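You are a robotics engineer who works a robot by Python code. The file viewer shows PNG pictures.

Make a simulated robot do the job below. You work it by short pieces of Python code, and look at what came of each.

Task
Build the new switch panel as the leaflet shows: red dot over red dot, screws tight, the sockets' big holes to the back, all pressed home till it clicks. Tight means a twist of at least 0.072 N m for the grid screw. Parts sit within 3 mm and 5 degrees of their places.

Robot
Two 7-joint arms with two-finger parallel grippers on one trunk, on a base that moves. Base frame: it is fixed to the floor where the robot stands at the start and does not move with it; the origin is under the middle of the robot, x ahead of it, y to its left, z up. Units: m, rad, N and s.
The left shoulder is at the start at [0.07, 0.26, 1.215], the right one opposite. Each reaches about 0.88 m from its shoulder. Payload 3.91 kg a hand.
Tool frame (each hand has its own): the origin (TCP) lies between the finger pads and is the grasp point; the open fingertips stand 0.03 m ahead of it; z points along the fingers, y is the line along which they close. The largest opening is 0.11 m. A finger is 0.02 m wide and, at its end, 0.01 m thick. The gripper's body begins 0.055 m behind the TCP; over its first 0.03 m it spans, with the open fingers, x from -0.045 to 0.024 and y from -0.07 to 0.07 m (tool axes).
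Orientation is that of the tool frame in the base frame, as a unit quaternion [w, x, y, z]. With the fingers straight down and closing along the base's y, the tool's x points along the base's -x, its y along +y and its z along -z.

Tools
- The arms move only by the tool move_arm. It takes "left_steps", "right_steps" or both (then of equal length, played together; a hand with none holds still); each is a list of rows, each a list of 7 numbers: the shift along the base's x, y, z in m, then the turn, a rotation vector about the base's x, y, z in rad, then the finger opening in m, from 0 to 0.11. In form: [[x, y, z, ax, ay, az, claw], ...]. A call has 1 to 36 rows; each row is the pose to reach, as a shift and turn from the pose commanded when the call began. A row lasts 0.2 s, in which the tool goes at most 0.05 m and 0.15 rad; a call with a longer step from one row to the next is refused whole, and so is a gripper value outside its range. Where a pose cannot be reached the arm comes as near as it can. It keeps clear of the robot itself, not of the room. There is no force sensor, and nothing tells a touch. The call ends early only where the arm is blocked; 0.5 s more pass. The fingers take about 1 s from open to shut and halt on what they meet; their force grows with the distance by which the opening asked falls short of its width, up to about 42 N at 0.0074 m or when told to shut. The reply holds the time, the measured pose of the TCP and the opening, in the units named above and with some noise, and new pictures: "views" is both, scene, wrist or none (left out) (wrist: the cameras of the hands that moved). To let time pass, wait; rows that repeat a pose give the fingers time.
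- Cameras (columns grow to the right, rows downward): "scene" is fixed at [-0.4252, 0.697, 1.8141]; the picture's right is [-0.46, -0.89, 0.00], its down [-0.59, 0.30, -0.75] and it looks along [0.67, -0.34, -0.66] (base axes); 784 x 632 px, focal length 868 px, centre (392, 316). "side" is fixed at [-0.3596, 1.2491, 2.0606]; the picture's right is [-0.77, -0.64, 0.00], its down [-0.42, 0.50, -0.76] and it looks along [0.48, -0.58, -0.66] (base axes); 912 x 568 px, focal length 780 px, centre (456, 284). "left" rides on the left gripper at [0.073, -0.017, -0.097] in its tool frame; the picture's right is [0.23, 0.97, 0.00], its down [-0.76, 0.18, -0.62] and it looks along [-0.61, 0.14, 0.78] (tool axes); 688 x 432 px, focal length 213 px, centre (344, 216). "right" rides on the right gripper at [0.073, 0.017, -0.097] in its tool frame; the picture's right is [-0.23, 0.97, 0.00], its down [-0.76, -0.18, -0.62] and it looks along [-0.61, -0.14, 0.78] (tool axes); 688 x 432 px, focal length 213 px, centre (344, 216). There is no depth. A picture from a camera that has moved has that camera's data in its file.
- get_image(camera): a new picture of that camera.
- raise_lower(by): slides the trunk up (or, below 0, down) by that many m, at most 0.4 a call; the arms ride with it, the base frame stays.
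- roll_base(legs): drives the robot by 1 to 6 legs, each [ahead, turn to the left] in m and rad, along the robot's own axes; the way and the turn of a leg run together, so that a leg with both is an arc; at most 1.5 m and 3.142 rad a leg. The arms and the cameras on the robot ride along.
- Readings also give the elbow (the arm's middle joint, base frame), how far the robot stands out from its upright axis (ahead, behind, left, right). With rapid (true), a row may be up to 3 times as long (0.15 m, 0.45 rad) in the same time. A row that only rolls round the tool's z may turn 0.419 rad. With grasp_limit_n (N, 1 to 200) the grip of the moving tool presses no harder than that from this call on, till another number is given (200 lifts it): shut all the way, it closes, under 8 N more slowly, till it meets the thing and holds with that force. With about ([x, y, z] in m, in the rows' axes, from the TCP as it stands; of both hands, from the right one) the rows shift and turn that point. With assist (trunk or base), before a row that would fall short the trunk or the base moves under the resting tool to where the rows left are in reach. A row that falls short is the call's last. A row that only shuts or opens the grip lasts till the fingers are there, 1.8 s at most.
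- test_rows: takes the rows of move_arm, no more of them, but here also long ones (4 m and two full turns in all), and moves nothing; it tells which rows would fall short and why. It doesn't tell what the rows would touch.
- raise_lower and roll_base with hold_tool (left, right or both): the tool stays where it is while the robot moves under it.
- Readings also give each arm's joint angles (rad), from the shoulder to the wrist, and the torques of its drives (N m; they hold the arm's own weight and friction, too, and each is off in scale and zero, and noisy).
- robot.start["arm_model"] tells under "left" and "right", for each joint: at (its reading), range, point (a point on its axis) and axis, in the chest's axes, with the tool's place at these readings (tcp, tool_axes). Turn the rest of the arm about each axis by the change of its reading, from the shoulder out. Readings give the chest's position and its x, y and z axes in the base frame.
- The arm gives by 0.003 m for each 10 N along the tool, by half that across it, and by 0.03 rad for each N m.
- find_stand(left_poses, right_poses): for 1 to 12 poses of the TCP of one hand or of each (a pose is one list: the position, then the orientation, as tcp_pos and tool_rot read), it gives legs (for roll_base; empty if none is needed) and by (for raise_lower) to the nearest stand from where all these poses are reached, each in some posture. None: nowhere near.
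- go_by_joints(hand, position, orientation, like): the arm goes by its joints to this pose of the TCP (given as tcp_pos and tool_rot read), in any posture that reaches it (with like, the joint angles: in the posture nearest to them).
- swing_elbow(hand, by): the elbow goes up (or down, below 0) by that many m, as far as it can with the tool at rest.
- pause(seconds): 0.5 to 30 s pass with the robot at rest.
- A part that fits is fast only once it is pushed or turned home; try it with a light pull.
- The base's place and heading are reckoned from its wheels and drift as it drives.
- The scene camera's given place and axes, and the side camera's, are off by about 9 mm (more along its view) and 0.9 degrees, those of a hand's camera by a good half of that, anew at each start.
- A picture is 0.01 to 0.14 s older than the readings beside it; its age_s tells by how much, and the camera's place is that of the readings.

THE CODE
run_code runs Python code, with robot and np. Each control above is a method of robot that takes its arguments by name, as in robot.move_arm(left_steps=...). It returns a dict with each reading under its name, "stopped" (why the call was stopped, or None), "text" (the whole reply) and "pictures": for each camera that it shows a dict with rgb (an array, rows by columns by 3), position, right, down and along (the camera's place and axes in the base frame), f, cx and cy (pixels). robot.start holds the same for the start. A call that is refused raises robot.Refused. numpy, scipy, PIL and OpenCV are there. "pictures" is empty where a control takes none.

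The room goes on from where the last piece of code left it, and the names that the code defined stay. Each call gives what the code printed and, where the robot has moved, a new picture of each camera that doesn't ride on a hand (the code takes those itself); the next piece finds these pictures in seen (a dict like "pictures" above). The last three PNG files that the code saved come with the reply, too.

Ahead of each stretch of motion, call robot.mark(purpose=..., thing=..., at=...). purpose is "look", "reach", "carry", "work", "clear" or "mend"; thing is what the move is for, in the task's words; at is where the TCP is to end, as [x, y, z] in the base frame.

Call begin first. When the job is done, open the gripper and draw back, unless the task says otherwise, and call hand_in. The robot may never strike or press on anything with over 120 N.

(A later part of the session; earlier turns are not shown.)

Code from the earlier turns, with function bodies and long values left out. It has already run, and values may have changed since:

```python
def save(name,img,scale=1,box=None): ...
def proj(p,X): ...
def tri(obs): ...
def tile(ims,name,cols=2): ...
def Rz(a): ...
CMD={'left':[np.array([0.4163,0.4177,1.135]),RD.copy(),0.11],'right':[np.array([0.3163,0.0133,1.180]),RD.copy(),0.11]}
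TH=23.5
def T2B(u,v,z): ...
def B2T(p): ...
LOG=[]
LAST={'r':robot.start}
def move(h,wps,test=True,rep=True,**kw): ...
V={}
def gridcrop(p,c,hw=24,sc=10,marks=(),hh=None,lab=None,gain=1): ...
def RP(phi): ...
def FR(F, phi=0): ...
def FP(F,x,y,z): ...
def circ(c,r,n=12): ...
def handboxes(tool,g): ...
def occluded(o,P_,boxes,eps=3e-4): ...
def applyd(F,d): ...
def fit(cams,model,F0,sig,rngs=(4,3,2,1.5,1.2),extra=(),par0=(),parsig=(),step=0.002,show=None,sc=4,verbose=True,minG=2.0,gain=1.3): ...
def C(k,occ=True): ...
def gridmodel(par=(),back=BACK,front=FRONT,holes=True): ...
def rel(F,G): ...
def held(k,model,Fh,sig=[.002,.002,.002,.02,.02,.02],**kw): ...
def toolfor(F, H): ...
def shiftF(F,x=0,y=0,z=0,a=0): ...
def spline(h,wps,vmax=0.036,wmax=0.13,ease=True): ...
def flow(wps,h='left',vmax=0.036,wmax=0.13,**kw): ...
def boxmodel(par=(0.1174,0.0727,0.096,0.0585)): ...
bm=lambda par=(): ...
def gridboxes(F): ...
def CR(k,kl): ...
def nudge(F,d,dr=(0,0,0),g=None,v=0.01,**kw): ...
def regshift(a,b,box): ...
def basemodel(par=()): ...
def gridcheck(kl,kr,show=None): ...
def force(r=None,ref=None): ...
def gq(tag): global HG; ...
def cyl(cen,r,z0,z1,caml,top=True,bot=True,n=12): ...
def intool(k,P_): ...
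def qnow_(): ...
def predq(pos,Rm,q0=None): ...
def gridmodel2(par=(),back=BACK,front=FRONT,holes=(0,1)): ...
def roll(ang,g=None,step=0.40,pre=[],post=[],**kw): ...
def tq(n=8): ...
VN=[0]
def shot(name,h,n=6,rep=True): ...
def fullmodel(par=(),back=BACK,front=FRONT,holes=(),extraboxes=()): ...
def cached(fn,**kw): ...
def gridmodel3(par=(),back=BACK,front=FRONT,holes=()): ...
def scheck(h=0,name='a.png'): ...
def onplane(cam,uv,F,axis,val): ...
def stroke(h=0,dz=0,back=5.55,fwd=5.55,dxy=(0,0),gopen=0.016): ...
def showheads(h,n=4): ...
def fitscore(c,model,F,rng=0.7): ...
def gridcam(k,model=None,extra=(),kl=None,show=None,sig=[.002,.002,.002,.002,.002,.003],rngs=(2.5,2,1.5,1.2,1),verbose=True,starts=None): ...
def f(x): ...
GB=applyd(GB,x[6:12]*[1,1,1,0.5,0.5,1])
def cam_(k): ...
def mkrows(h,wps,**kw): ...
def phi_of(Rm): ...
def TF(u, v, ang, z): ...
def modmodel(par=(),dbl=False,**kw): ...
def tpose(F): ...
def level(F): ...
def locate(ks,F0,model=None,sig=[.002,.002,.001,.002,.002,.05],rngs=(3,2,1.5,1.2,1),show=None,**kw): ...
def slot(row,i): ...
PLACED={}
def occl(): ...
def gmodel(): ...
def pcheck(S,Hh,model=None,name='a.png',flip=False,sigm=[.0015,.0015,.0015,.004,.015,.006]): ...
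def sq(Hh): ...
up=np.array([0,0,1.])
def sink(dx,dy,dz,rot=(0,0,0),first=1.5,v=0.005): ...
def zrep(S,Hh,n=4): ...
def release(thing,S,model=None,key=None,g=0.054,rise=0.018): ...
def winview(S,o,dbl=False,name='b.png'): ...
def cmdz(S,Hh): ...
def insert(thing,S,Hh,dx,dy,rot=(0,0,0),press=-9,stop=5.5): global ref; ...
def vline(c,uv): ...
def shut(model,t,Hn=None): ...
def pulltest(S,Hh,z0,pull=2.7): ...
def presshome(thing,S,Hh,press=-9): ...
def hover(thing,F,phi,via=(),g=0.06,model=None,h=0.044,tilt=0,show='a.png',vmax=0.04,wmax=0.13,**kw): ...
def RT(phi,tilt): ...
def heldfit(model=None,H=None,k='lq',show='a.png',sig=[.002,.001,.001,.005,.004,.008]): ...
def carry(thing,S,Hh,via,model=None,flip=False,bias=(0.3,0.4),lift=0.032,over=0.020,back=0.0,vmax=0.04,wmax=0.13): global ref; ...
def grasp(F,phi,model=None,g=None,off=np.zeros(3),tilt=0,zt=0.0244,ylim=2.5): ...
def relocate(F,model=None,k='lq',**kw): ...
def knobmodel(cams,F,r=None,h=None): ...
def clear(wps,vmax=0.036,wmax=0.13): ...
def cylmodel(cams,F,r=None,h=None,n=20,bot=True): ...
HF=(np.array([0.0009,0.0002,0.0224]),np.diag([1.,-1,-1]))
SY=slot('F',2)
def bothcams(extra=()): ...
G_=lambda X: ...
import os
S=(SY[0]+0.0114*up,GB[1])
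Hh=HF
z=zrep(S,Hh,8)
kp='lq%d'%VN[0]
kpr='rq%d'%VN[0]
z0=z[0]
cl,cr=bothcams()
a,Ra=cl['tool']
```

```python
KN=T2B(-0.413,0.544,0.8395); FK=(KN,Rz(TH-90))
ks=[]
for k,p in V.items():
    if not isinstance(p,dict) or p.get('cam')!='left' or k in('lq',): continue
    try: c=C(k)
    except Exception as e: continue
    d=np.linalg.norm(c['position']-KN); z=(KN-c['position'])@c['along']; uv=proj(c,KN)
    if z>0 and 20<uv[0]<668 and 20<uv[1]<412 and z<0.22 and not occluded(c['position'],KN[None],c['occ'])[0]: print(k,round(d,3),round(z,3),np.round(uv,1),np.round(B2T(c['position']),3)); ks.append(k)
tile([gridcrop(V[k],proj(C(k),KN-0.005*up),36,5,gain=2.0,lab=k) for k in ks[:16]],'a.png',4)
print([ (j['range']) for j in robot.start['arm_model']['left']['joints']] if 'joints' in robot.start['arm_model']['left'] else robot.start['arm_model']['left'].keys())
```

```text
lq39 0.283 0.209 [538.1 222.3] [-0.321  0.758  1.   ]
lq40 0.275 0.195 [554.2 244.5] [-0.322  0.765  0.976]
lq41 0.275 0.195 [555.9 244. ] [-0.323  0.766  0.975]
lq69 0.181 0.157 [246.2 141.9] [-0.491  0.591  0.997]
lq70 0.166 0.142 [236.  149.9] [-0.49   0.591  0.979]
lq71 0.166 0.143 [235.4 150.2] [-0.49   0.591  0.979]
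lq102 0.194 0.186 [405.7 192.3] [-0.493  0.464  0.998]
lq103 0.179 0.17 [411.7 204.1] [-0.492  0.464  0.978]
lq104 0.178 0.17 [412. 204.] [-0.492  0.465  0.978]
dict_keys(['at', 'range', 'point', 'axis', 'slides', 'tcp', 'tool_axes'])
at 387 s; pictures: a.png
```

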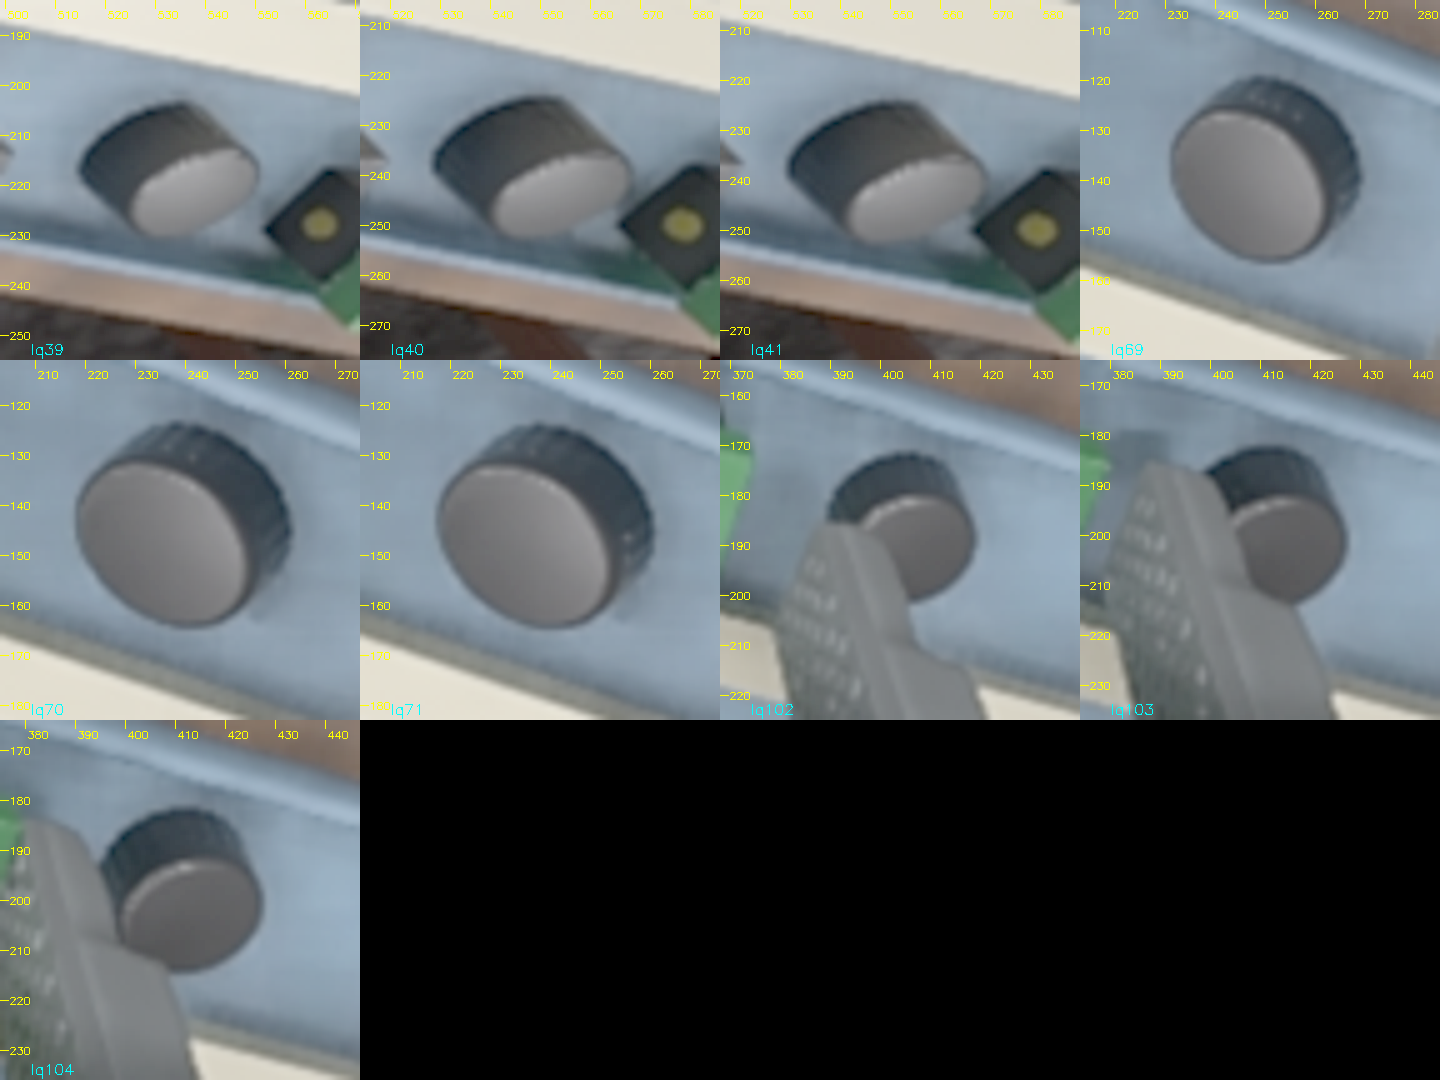

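```python
print(robot.start['arm_model']['left']['range'])
ob=[];ims=[]
for k in ['lq39','lq40','lq69','lq70','lq102','lq104']:
    c=C(k); o=fit([c],cylmodel([c],FK,n=24),FK,[.002,.002,.0002,.002,.002,1e-4],par0=(0.0117,0.014),parsig=(.001,.002),rngs=(3,2,1.5,1.2,1),step=0.0007,sc=7,gain=1.8); print(k,np.round(B2T(o['F'][0]),4)); ims+=o['ims']; ob.append((c,proj(c,o['F'][0])))
tile(ims,'a.png',3)
X,res=tri(ob); print(B2T(X),res)
for ph in (0,15,25):
    q=predq(X+0.022*up,RP(ph)); print(ph,np.round(q,2))
SR=slot('B',4); print(np.round(rel(PLACED[('B',4)][0],SR),2))
```

```text
[[-1.15192, 2.96706], [-0.40143, 2.56563], [-2.56563, 2.56563], [0.03491, 2.51327], [-1.46608, 1.46608], [-2.00713, 2.00713], [-3.00197, 3.00197]]
fit d [ 0.2   0.79 -0.01  0.09 -0.06  0.  ] sd [0.23 0.47 0.2  2.   2.   0.1 ] par [11.82 14.27] n [(80, 82)] mad [0.18]
lq39 [-0.4128  0.5448  0.8395]
fit d [ 0.26  0.8  -0.01  0.09 -0.04  0.  ] sd [0.24 0.52 0.2  2.   2.   0.1 ] par [11.83 14.1 ] n [(77, 82)] mad [0.18]
lq40 [-0.4127  0.5448  0.8395]
fit d [-0.6   0.87 -0.01 -0.07  0.02 -0.  ] sd [0.21 0.14 0.2  1.99 2.   0.1 ] par [11.81 13.78] n [(79, 82)] mad [0.13]
lq69 [-0.4136  0.5449  0.8395]
fit d [-1.22  0.22 -0.01 -0.03  0.03 -0.  ] sd [0.2  0.14 0.2  1.99 2.   0.1 ] par [11.79 13.94] n [(76, 82)] mad [0.15]
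lq70 [-0.4142  0.5442  0.8395]
fit d [-1.17 -0.36 -0.01  0.04  0.1  -0.  ] sd [0.3  0.39 0.2  2.   2.   0.1 ] par [11.65 13.8 ] n [(48, 51)] mad [0.14]
lq102 [-0.4142  0.5436  0.8395]
fit d [-0.84  0.92  0.    0.02  0.14  0.  ] sd [0.36 0.27 0.2  2.   2.   0.1 ] par [11.37 14.84] n [(48, 49)] mad [0.15]
lq104 [-0.4138  0.5449  0.8395]
[-0.4135  0.5443  0.839 ] [array([-0.5,  0.2]), array([-0.7,  0.2]), array([-0.5, -0.3]), array([0.4, 0.8]), array([0.2, 0.5]), array([-1. , -0.2])]
0 [ 0.98  1.67 -2.21  1.58 -0.34  0.04 -2.43]
15 [ 0.97  1.67 -2.2   1.58 -0.34  0.04 -2.17]
25 [ 0.97  1.67 -2.2   1.58 -0.34  0.05 -1.99]
[[0. 0. 0.]
 [0. 0. 0.]]
at 387 s; pictures: a.png
```

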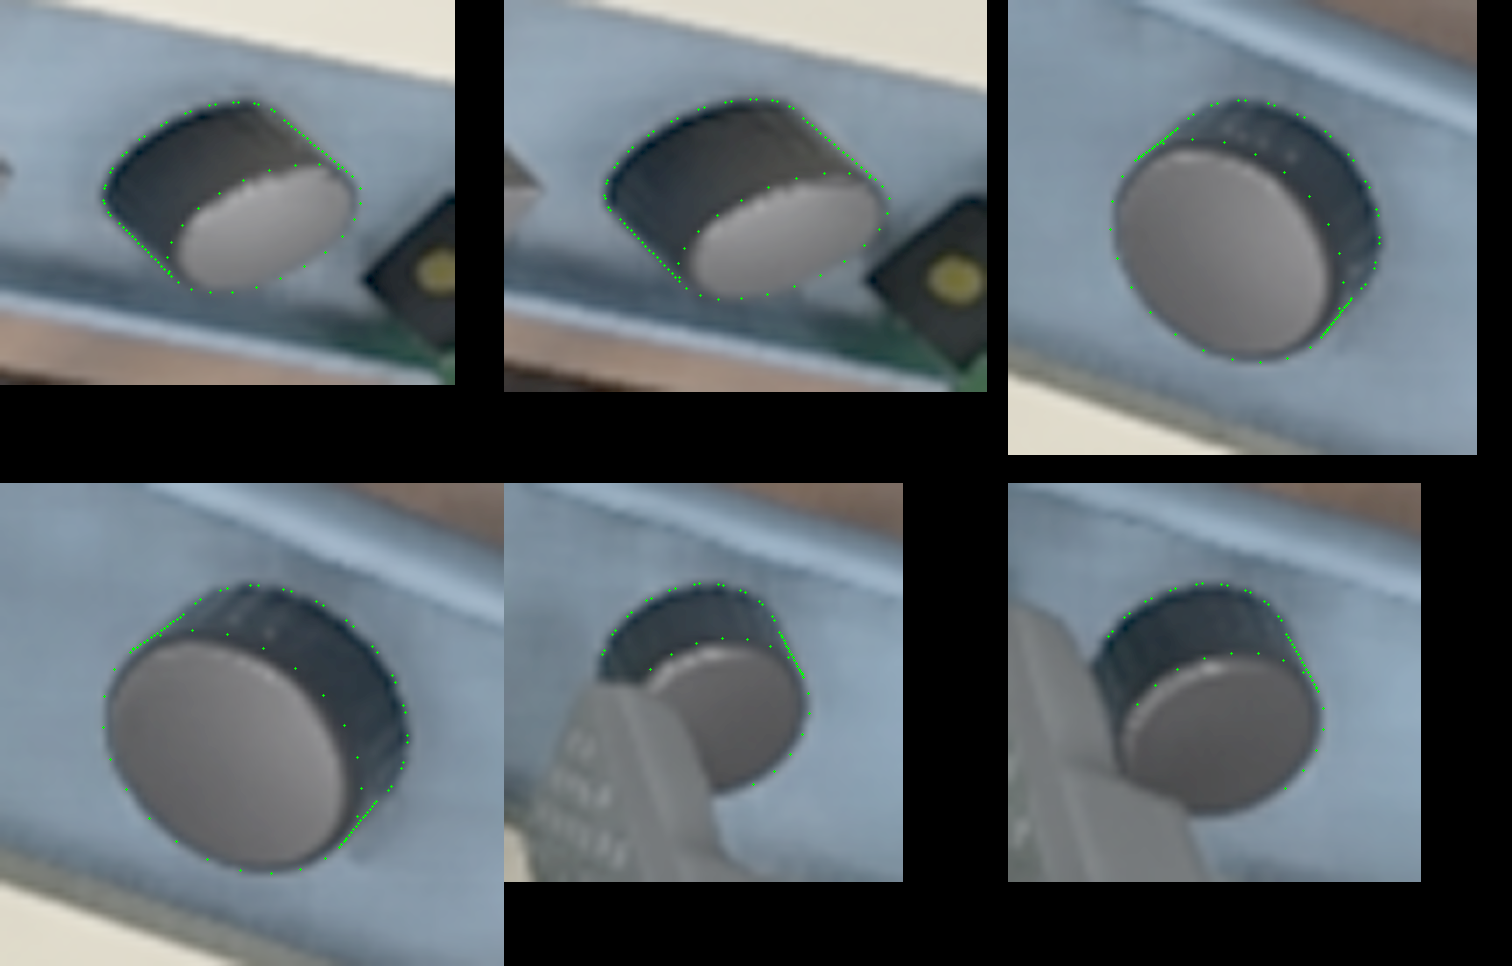

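```python
release('fuse',S,g=0.024,rise=0.022)
FK=(T2B(-0.4135,0.5445,0.8394),Rz(TH-90)); Rg=RP(0)
wps=[(T2B(0.12,0.49,0.957),Rg,0.034),(T2B(-0.15,0.54,0.935),Rg,0.044),(T2B(-0.36,0.5445,0.912),Rg,0.046),(FK[0]+0.060*up,Rg,0.046),(FK[0]+0.043*up,Rg,0.046,0.012)]
w,lf=clear(wps,0.044,0.13); assert w>0.007 and lf>0.012
robot.mark(purpose='reach',thing='knob',at=[float(x) for x in FK[0]+0.02*up])
r=flow(wps,vmax=0.044)
shot('lq','left',8); c=C('lq'); KK1='lq%d'%VN[0]
o=fit([c],cylmodel([c],FK,n=24),FK,[.003,.003,.0005,.002,.002,1e-4],par0=(0.0118,0.014),parsig=(.0002,.0005),rngs=(4,3,2,1.5,1.2,1),step=0.0007,sc=10,gain=1.8,show='a.png')
print(np.round(B2T(o['F'][0]),4),np.round(intool('lq',o['F'][0])*1e3,2)); save('b.png',V['lq'],2); print('elbow',B2T(r['left_elbow']))
```

```text
rows 17 wall mm 208.9 leaflet mm 118.6
left t 392.7 stop None pos [0.3353 0.5969 0.8833] err mm [0.8 0.6 0.9] rot err mrad [-2.8 -0.6 -4.3] grip 0.0459 q [1.342, 1.787, -2.354, 1.609, -0.56, 0.019, -2.545]
lq tool-cmd mm [1.01 0.68 1.37] mrad [-4.9 -1.7 -2.7] meas-cam [-0.33 -0.2  -0.93]
fit d [ 1.11 -0.38  0.02 -0.1  -0.    0.  ] sd [0.3  0.12 0.49 1.99 2.   0.1 ] par [11.87 13.93] n [(79, 82)] mad [0.15]
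[-0.4124  0.5441  0.8394] [ 1.11  1.55 44.36]
elbow [-0.4571  0.4202  1.3472]
at 393 s; pictures: scene, side, a.png, b.png
```

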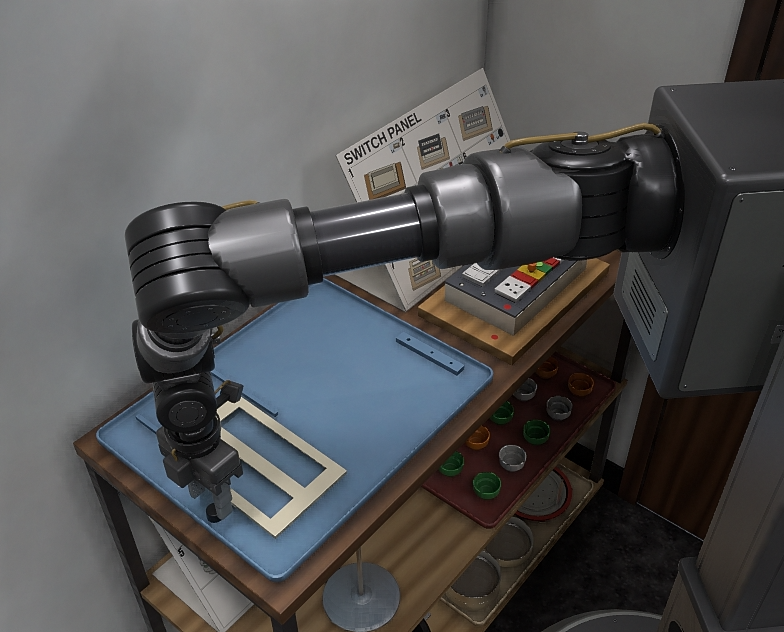

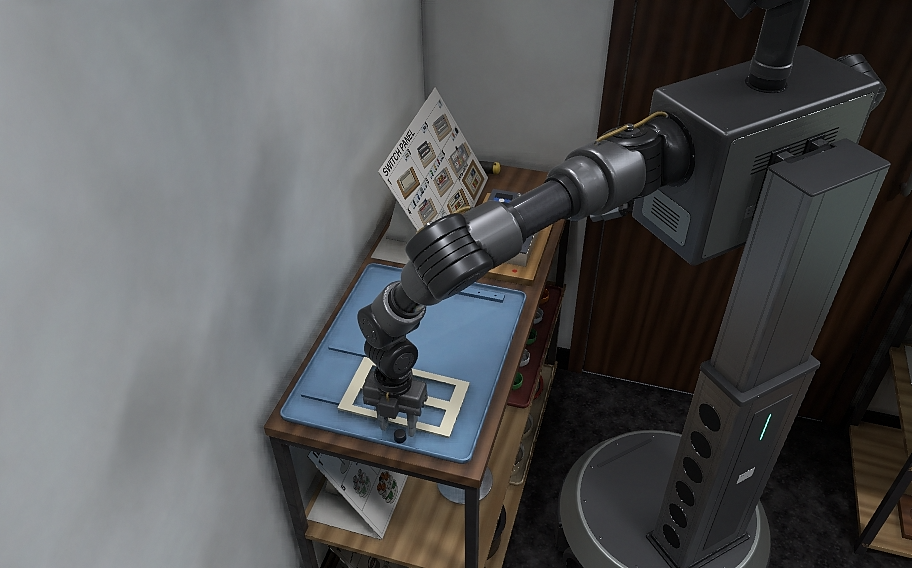

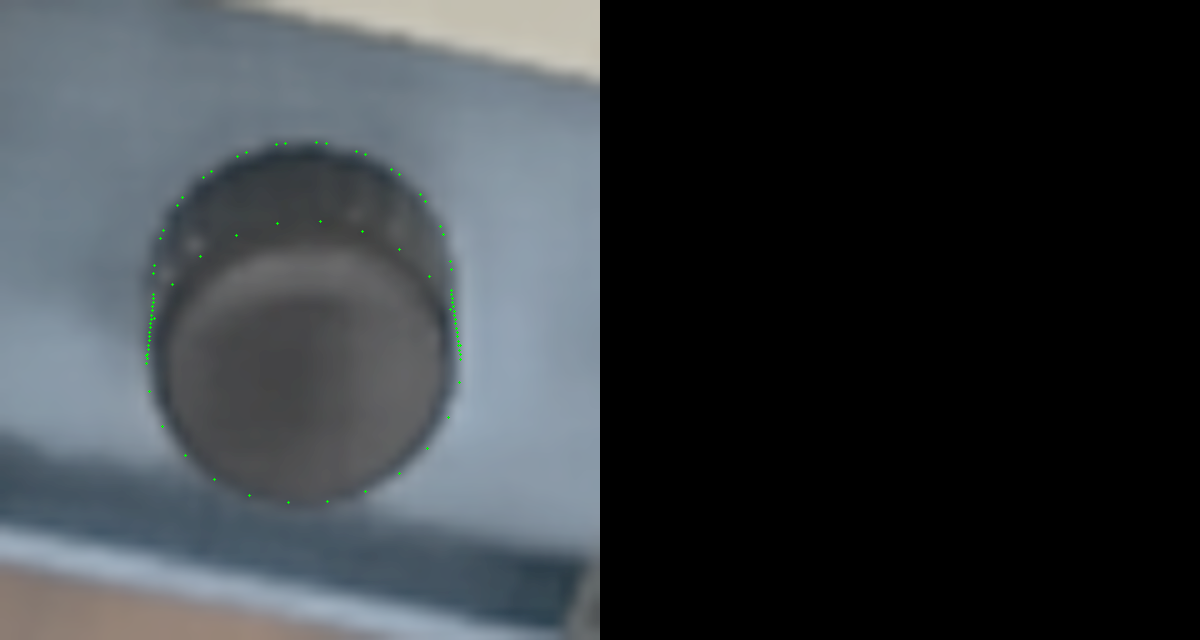

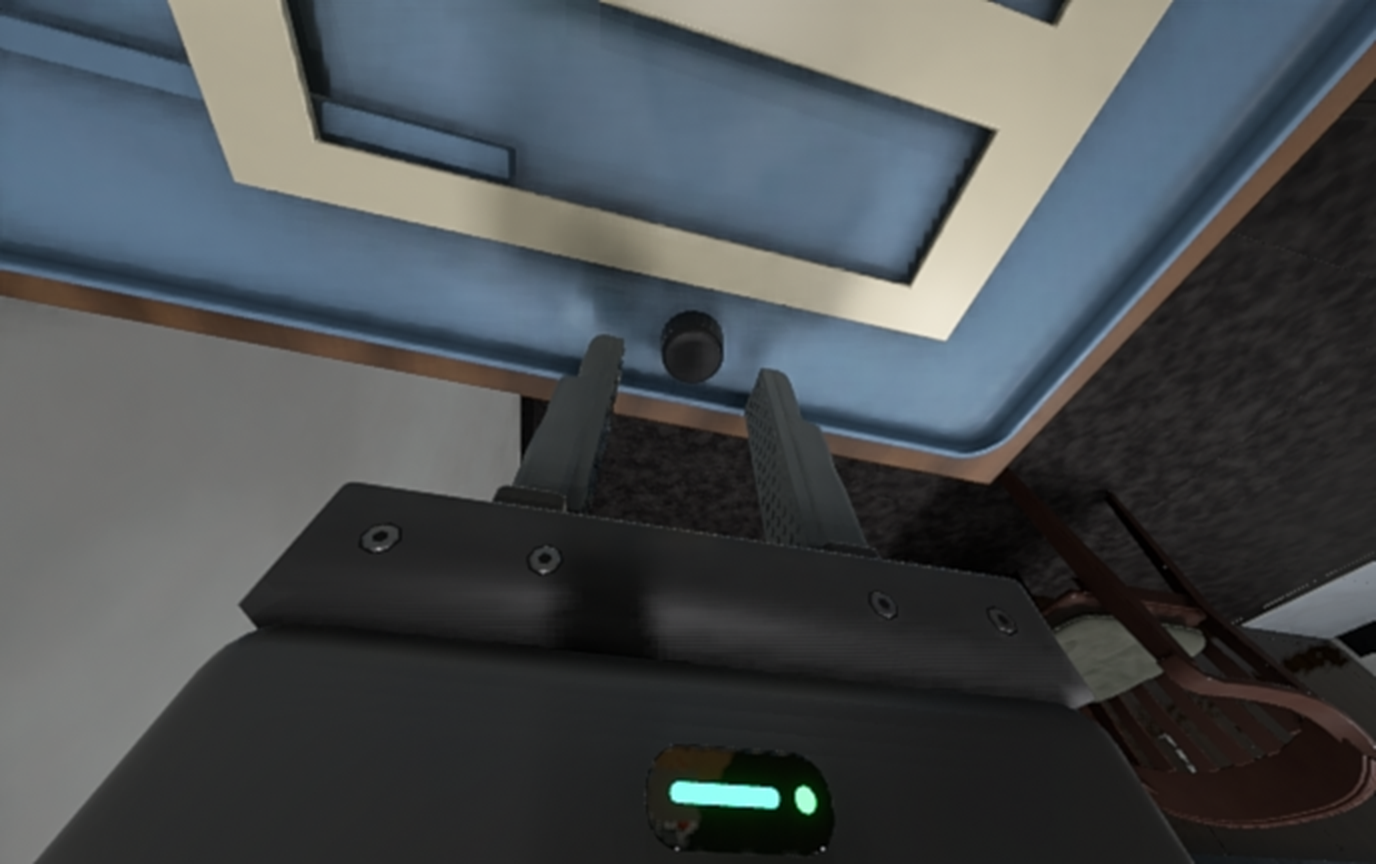

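```python
FK=(T2B(-0.4130,0.5440,0.8390),Rz(TH-90))
move('left',[(FK[0]+(0.021-0.0008)*up,Rg,0.046,0.009)])
shot('lq','left',8); c=C('lq')
o=fit([c],cylmodel([c],FK,n=24),FK,[.003,.003,.0005,.002,.002,1e-4],par0=(0.0118,0.014),parsig=(.0002,.0005),rngs=(4,3,2,1.5,1.2,1),step=0.0007,sc=10,gain=1.8)
print(np.round(B2T(o['F'][0]),4),np.round(intool('lq',o['F'][0])*1e3,2)); KK2='lq%d'%VN[0]
tile([o['ims'][0],gridcrop(V['lq'],(344,190),50,7,hh=40,gain=1.8)],'a.png',2)
```

```text
left t 393.7 stop None pos [0.3348 0.5956 0.8594] err mm [ 0.6 -0.1  0.2] rot err mrad [-6.6 -2.8 -1.5] grip 0.0459 q [1.243, 1.693, -2.419, 1.571, -0.393, 0.042, -2.47]
lq tool-cmd mm [0.78 0.45 0.19] mrad [-5.3 -2.3 -1.9] meas-cam [-0.35 -1.02  0.02]
fit d [-0.13  0.22 -0.04 -0.1  -0.03 -0.  ] sd [0.36 0.12 0.48 1.99 2.   0.1 ] par [11.74 13.93] n [(78, 82)] mad [0.19]
[-0.4131  0.5442  0.839 ] [-0.15  0.67 20.43]
at 394 s; pictures: scene, side, a.png
```

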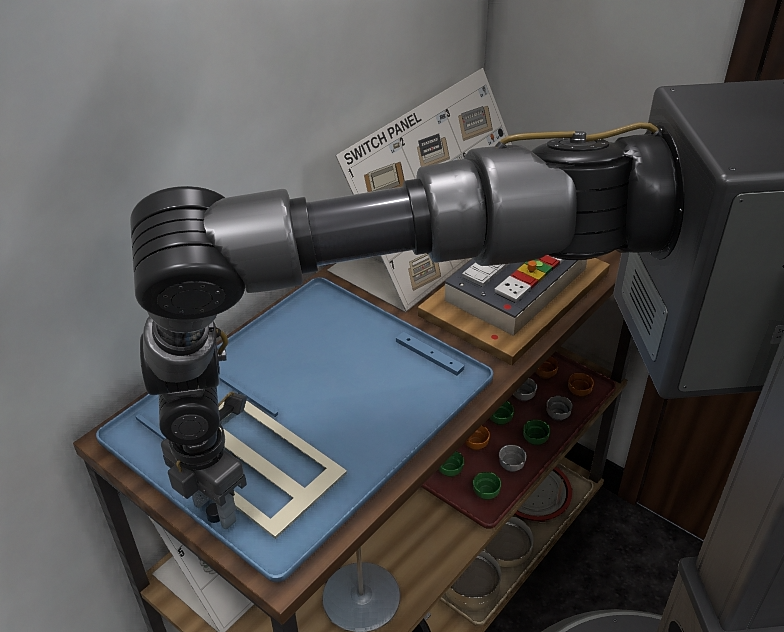

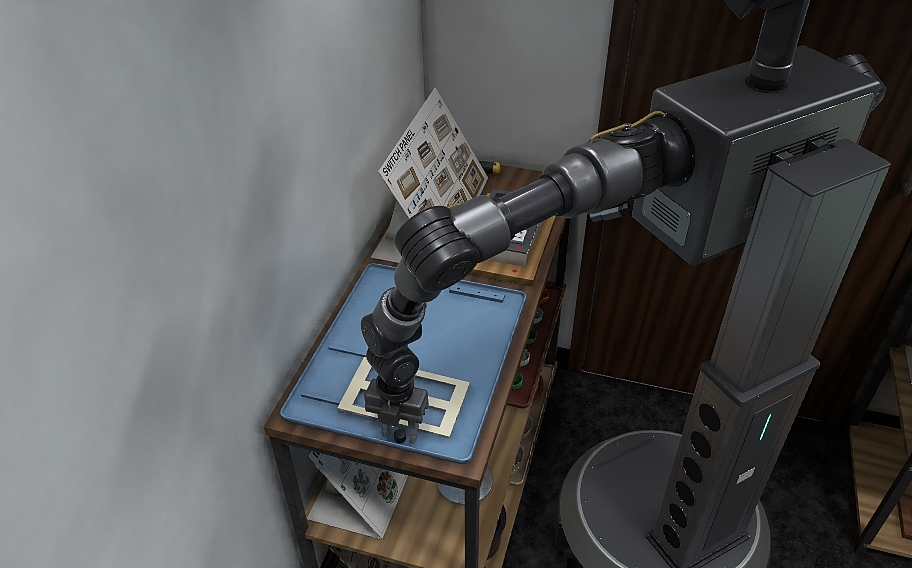

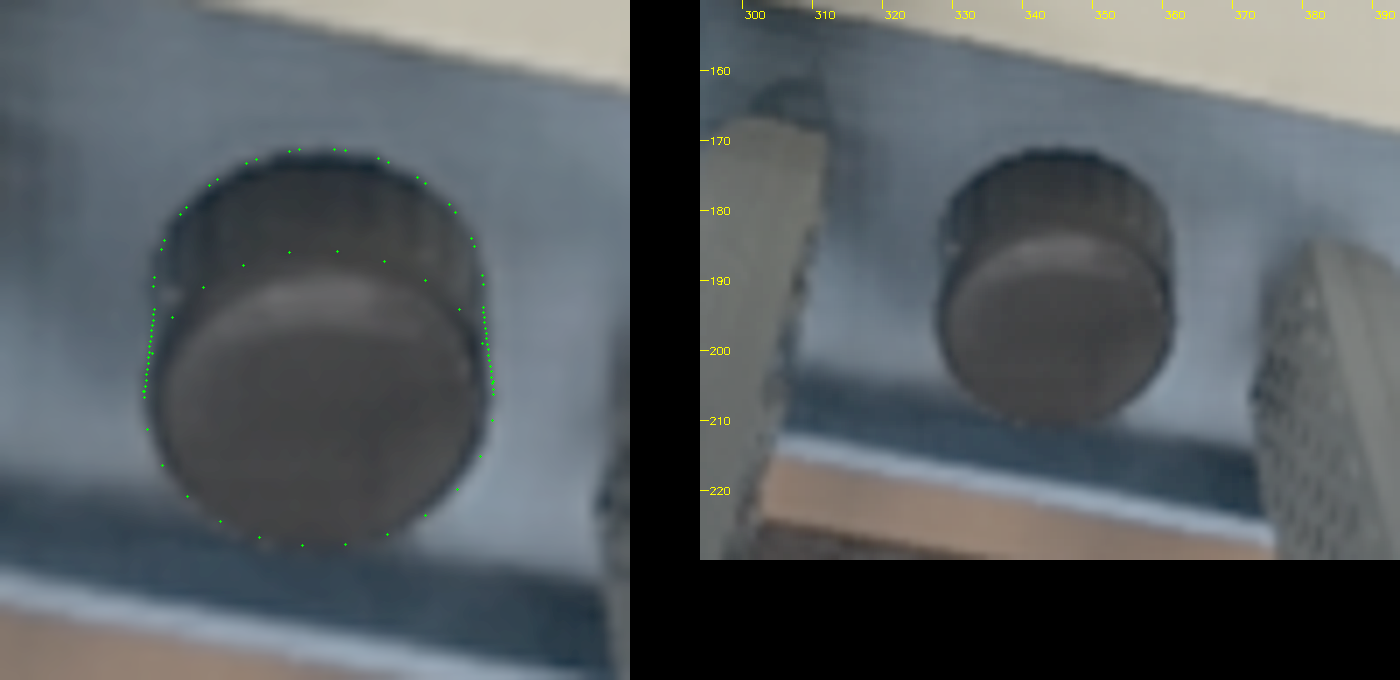

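```python
p,Rm,_=CMD['left']; move('left',[(p,Rm,0.0)])
shot('lq','left',8); c=C('lq'); KK3='lq%d'%VN[0]
o=fit([c],cylmodel([c],FK,n=24),FK,[.003,.003,.0003,.002,.002,1e-4],par0=(0.0118,0.014),parsig=(.0001,.0003),rngs=(3,2,1.5,1.2,1),step=0.0007,sc=10,gain=1.8)
print(np.round(B2T(o['F'][0]),4),np.round(intool('lq',o['F'][0])*1e3,2))
im1=o['ims'][0]
shot('rq','right',10); cr=gridcam('rq',model=gmodel(),extra=[(F,np.array(lo)+.0004,np.array(hi)-.0004) for F,lo,hi in occl()],sig=[.002,.001,.001,.002,.002,.003]); cr['occ']=[]
print([k for k in V if k.startswith('rq')][-8:])
kk=[k for k in V if k.startswith('rq')][-7]; kl=kk.replace('rq','lq'); print(kl)
cl=gridcam(kl,model=gmodel(),extra=[(F,np.array(lo)+.0004,np.array(hi)-.0004) for F,lo,hi in occl()])
mk=[SR[0],SR[0]+0.010*up]
tile([im1,gridcrop(V[kl],proj(cl,SR[0]),16,20,[proj(cl,m) for m in mk],gain=1.5),gridcrop(V['rq'],proj(cr,SR[0]),16,20,[proj(cr,m) for m in mk],gain=1.5),gridcrop(V['rq'],proj(cr,SY[0]),16,20,[proj(cr,SY[0]+[0,0,z]) for z in (0,.0114)],gain=1.5)],'a.png',2)
```

```text
left t 394.5 stop None pos [0.334  0.5962 0.8588] err mm [-0.2  0.5 -0.4] rot err mrad [-0.1  7.2 -1.5] grip 0.0223 q [1.243, 1.688, -2.417, 1.567, -0.403, 0.044, -2.468]
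lq tool-cmd mm [-0.49  0.6  -0.12] mrad [-1.3  5.2 -2. ] meas-cam [ 0.58 -0.12 -0.56]
fit d [-0.36 -0.37 -0.02  0.    0.02 -0.  ] sd [0.25 0.21 0.3  2.   2.   0.1 ] par [11.78 13.93] n [(27, 32)] mad [0.14]
[-0.4134  0.5436  0.839 ] [ 0.4   0.05 20.1 ]
rq grid seen at [-1.07  1.7  -0.03  2.31  1.09 -2.01] score 833
['rq124', 'rq128', 'rq129', 'rq130', 'rq131', 'rq132', 'rq133', 'rq136']
lq128
lq128 grid seen at [ 0.72  0.58 -0.4  -1.72  0.27 -1.5 ] score 527
at 395 s; pictures: scene, side, a.png
```

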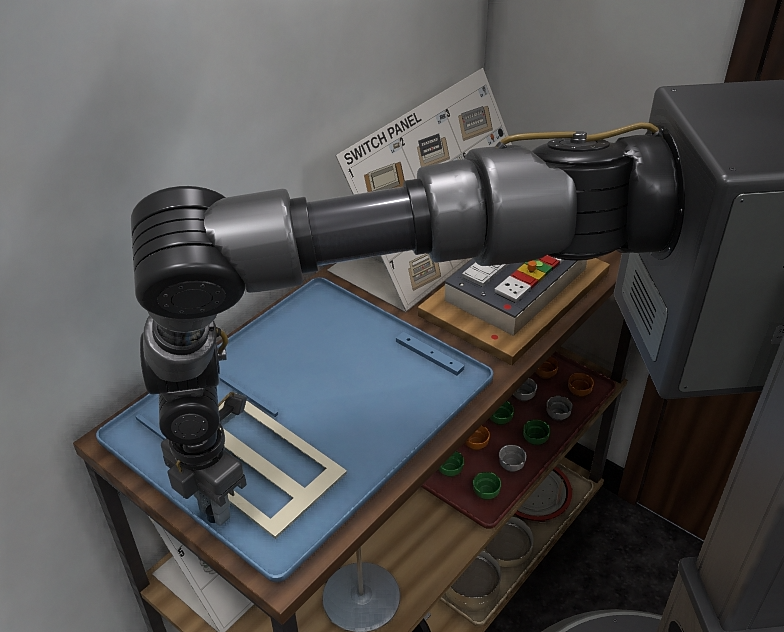

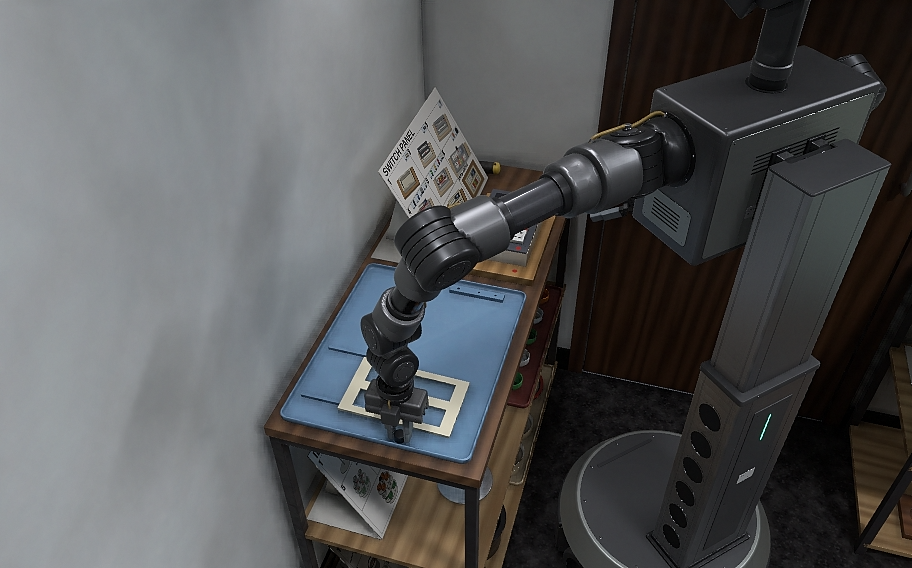

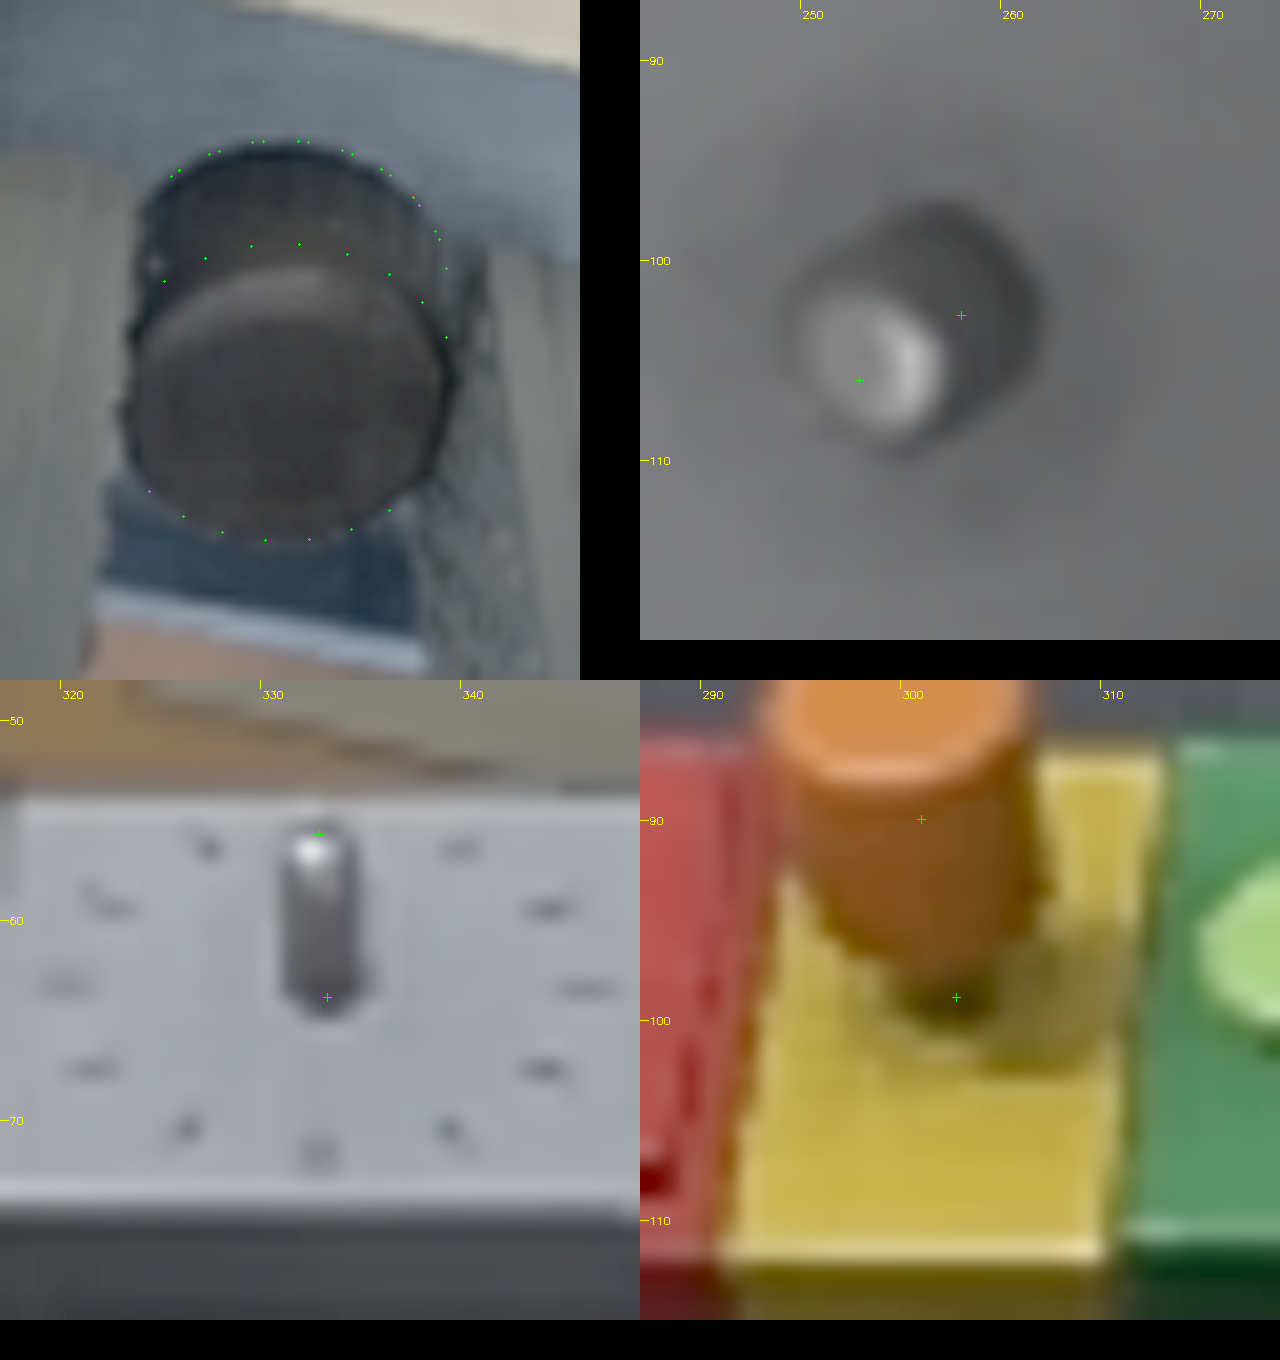

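```python
Fz=(SY[0]+0.018*up,GB[1])
o=fit([cr],cylmodel([cr],Fz),Fz,[.0003,.0003,.004,.002,.002,1e-4],par0=(0.0072,0.0114),parsig=(.0001,.0003),rngs=(3,2,1.5,1.2,1),step=0.0007,sc=14,gain=1.2); print(G_(o['F'][0]))
uv=proj(cr,GB[0]); save('b.png',V['rq'],6,box=(int(uv[0])-105,int(uv[1])-50,int(uv[0])+110,int(uv[1])+65)); tile(o['ims'],'a.png',1)
for h,cm,rr in LOG[-8:]: print(round(rr['time'],2) if 'time' in rr else None,np.round(B2T(cm[0]),4),cm[2],rr['left_grip_width'])
```

```text
fit d [-0.13 -0.02  0.6   0.01  0.04  0.  ] sd [0.14 0.29 0.28 2.   1.99 0.1 ] par [ 7.19 11.38] n [(55, 56)] mad [0.07]
[-0.11 -0.02 18.6 ]
385.0 [0.2447 0.4508 0.9409] 0.0 0.0122
386.2 [0.245  0.4508 0.9239] 0.0 0.0122
386.7 [0.245  0.4508 0.9204] 0.0 0.0122
387.3 [0.245  0.4508 0.9329] 0.0 0.0122
388.6 [0.245  0.4508 0.9549] 0.026000000000000002 0.0255
392.7 [-0.4135  0.5445  0.8824] 0.046 0.0459
393.7 [-0.413   0.544   0.8592] 0.046 0.0459
394.5 [-0.413   0.544   0.8592] 0.0 0.0223
at 395 s; pictures: b.png, a.png
```

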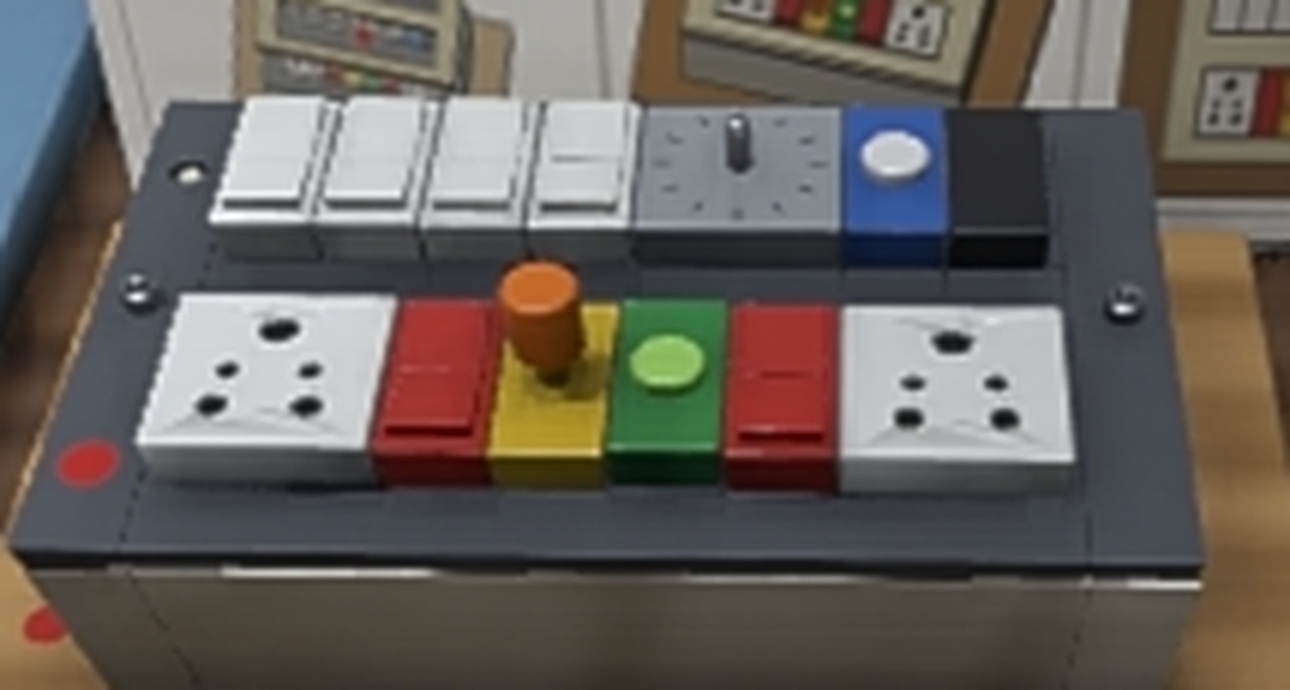

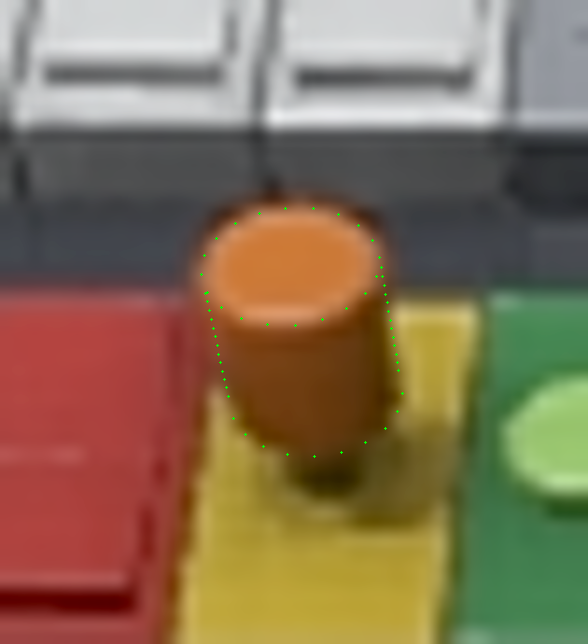

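```python
HK=(np.array([0.0002,0.0,0.0203]),np.diag([1.,-1,-1]))
SK=(SR[0]+0.0145*up,GB[1]); S,Hh=SK,HK
Rt=FR(GB,0); pt=SK[0]-Rt@HK[0]; print(B2T(pt))
p,Rm,_=CMD['left']
wps=[(p+0.03*up,Rm,0.0,0.02),(T2B(-0.33,0.543,0.915),Rm,0.0),(T2B(-0.1,0.535,0.942),Rm,0.0),(T2B(0.12,0.525,0.966),Rt,0.0),(pt+0.032*up+T2B(-0.008,0,0),Rt,0.0),(pt+0.0135*up,Rt,0.0,0.008)]
w,lf=clear(wps,0.044,0.13); assert w>0.007 and lf>0.012
D=spline('left',wps,0.044,0.13); print([np.round(B2T(d[0]),3).tolist() for d in D][-9:])
robot.mark(purpose='carry',thing='knob',at=[float(x) for x in pt])
r=flow(wps,vmax=0.044); ref=np.array(r['left_joint torques'])
def kcheck():
    shot('lq','left',8); shot('rq','right',8)
    a,Ra=C('lq')['tool']; Fm=(a+Ra@HK[0],Ra@HK[1])
    cl,cr=bothcams(extra=[(Fm,np.array([-.013,-.013,-.015]),np.array([.013,.013,.001])),(GB,np.array([-.020,-.042,0]),np.array([-.003,-.026,.028]))]); os.remove('b.png'); os.remove('c.png')
    a,Ra=cl['tool']; Fm=(a+Ra@HK[0],Ra@HK[1]); cr['occ']=cr['occ'][:5]+handboxes(cl['tool'],V['lq']['grip'])
    GK=lambda X:np.round(GB[1].T@(X-SR[0])*1e3,2)
    print('via hand top',GK(Fm[0]),'bottom',GK(FP(Fm,0,0,-.014)),'F',force(ref=ref))
    o=fit([cl],cylmodel([cl],Fm,n=24),Fm,[.001,.001,.0003,.002,.002,1e-4],par0=(0.0118,0.014),parsig=(.0001,.0003),rngs=(2,1.5,1.2,1),step=0.0007,sc=10,gain=1.8); print('left cam: top',GK(o['F'][0]))
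    an=np.linspace(0,2*np.pi,24,endpoint=False); ring=[FP(Fm,.0118*np.cos(t),.0118*np.sin(t),-.014) for t in an]
    tile([gridcrop(V['lq'],(344,184),36,12,[proj(cl,m) for m in ring[-5:]+ring[:6]]+[proj(cl,SR[0])],hh=32,gain=1.8),gridcrop(V['rq'],proj(cr,SR[0]+0.012*up),20,21,[proj(cr,m) for m in ring[11:]+ring[:2]]+[proj(cr,SR[0])],hh=18,gain=1.6)],'a.png',2)
    return cl,cr,Fm
cl,cr,Fm=kcheck()
```

```text
[0.281  0.5186 0.933 ]
rows 20 wall mm 210.0 leaflet mm 102.4
[[0.036, 0.529, 0.96], [0.08, 0.527, 0.965], [0.123, 0.525, 0.966], [0.175, 0.523, 0.966], [0.229, 0.52, 0.966], [0.266, 0.519, 0.965], [0.276, 0.519, 0.964], [0.28, 0.519, 0.956], [0.281, 0.519, 0.946]]
left t 399.6 stop None pos [ 0.5886 -0.0503  0.9464] err mm [ 1.   0.6 -0.1] rot err mrad [-0.3 -0.9  2.3] grip 0.0223 q [1.445, 0.279, -1.861, 1.171, -1.222, 0.01, -1.45]
lq tool-cmd mm [1.6  0.1  0.11] mrad [-0.9 -2.2  1.1] meas-cam [-1.19  0.97 -0.37]
lq grid seen at [ 0.5   1.29  0.35  0.9  -0.07  0.77] score 390
rq grid seen at [-1.49 -0.15  1.38  0.49  3.98 -0.07] score 783
via hand top [ 0.12  0.28 27.73] bottom [ 0.14  0.29 13.73] F [0. 0. 0.]
fit d [ 0.24  0.01 -0.03 -0.01 -0.01 -0.  ] sd [0.23 0.2  0.29 2.   2.   0.1 ] par [11.79 13.95] n [(26, 32)] mad [0.1]
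left cam: top [ 0.36  0.29 27.7 ]
at 400 s; pictures: scene, side, a.png
```

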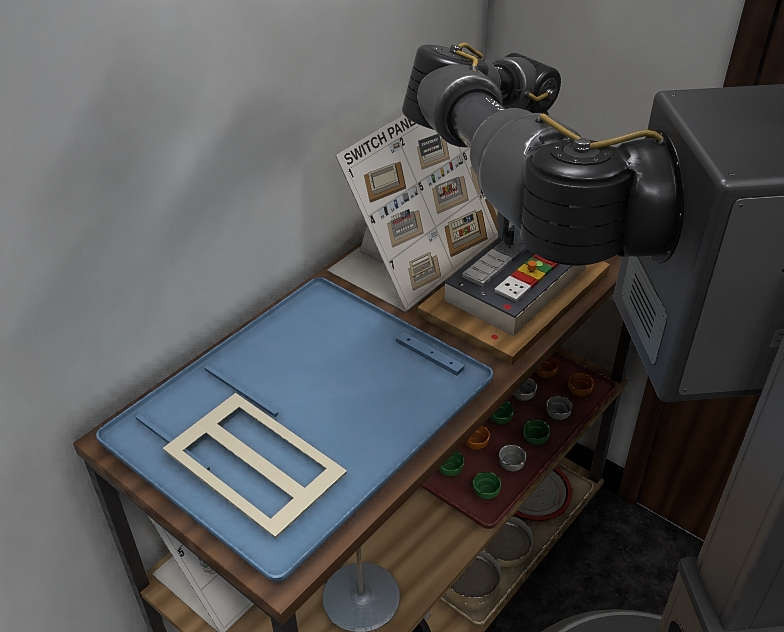

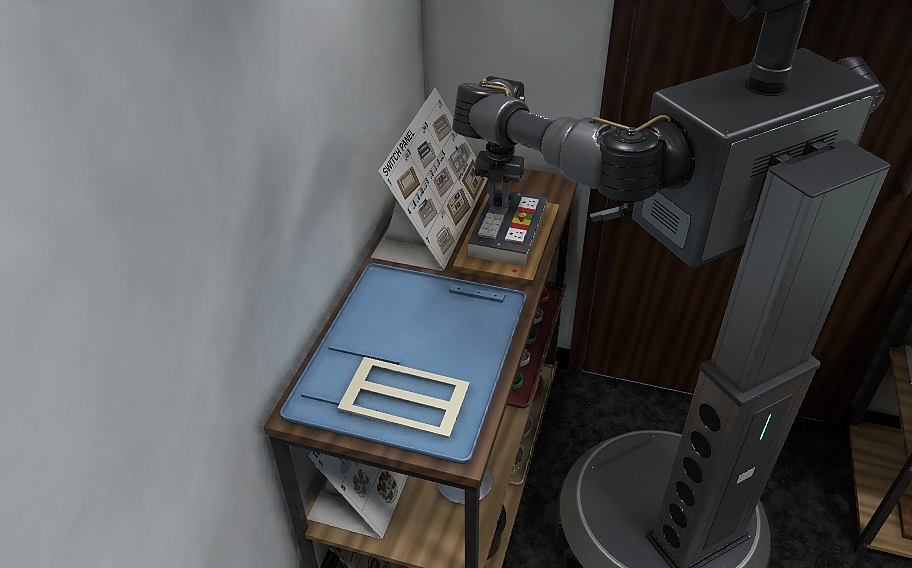

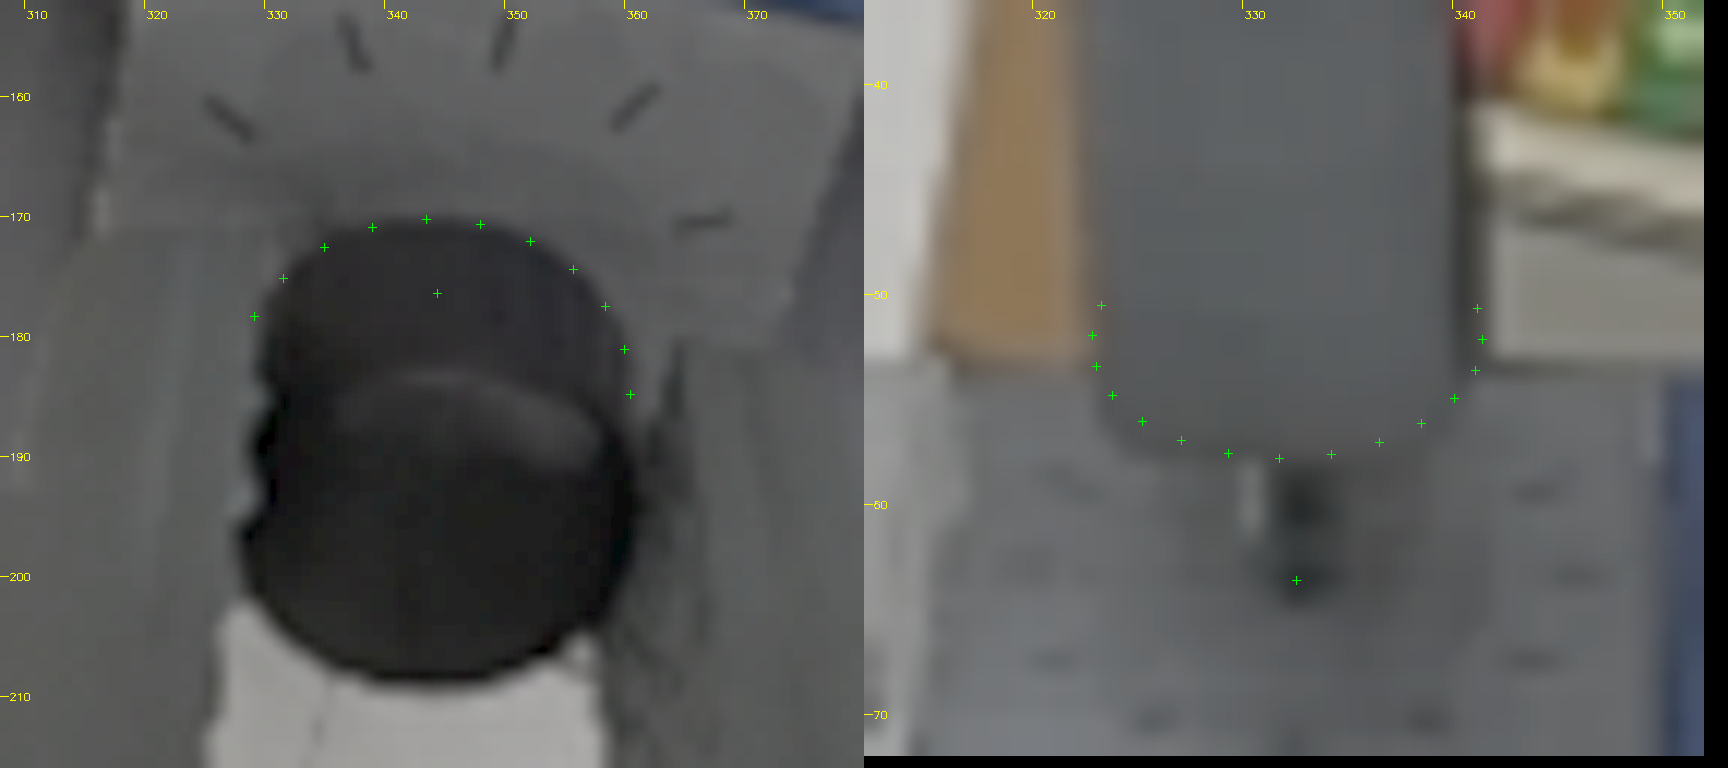

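```python
sink(0.1,0,8.5,v=0.004); cl,cr,Fm=kcheck(); print(cmdz(S,Hh))
```

```text
left t 400.7 stop None pos [ 0.5882 -0.0506  0.9381] err mm [0.6 0.4 0.1] rot err mrad [-1.4 -2.6  2.3] grip 0.0223 q [1.431, 0.278, -1.866, 1.162, -1.208, 0.002, -1.456]
lq tool-cmd mm [0.24 0.35 0.74] mrad [-2.  -3.7  0.8] meas-cam [ 0.65  0.07 -1.23]
lq grid seen at [0.28 0.66 0.58 0.93 0.37 0.62] score 376
rq grid seen at [-1.19  0.09  1.15  0.46  4.78 -0.7 ] score 767
via hand top [-0.31 -0.23 19.64] bottom [-0.26 -0.21  5.64] F [ 1.1 -1.   1.9]
fit d [ 0.15  0.01 -0.    0.01 -0.   -0.  ] sd [0.24 0.26 0.29 2.   2.   0.1 ] par [11.81 14.  ] n [(26, 32)] mad [0.14]
left cam: top [-0.16 -0.23 19.64]
4.99999212539394
at 401 s; pictures: scene, side, a.png
```

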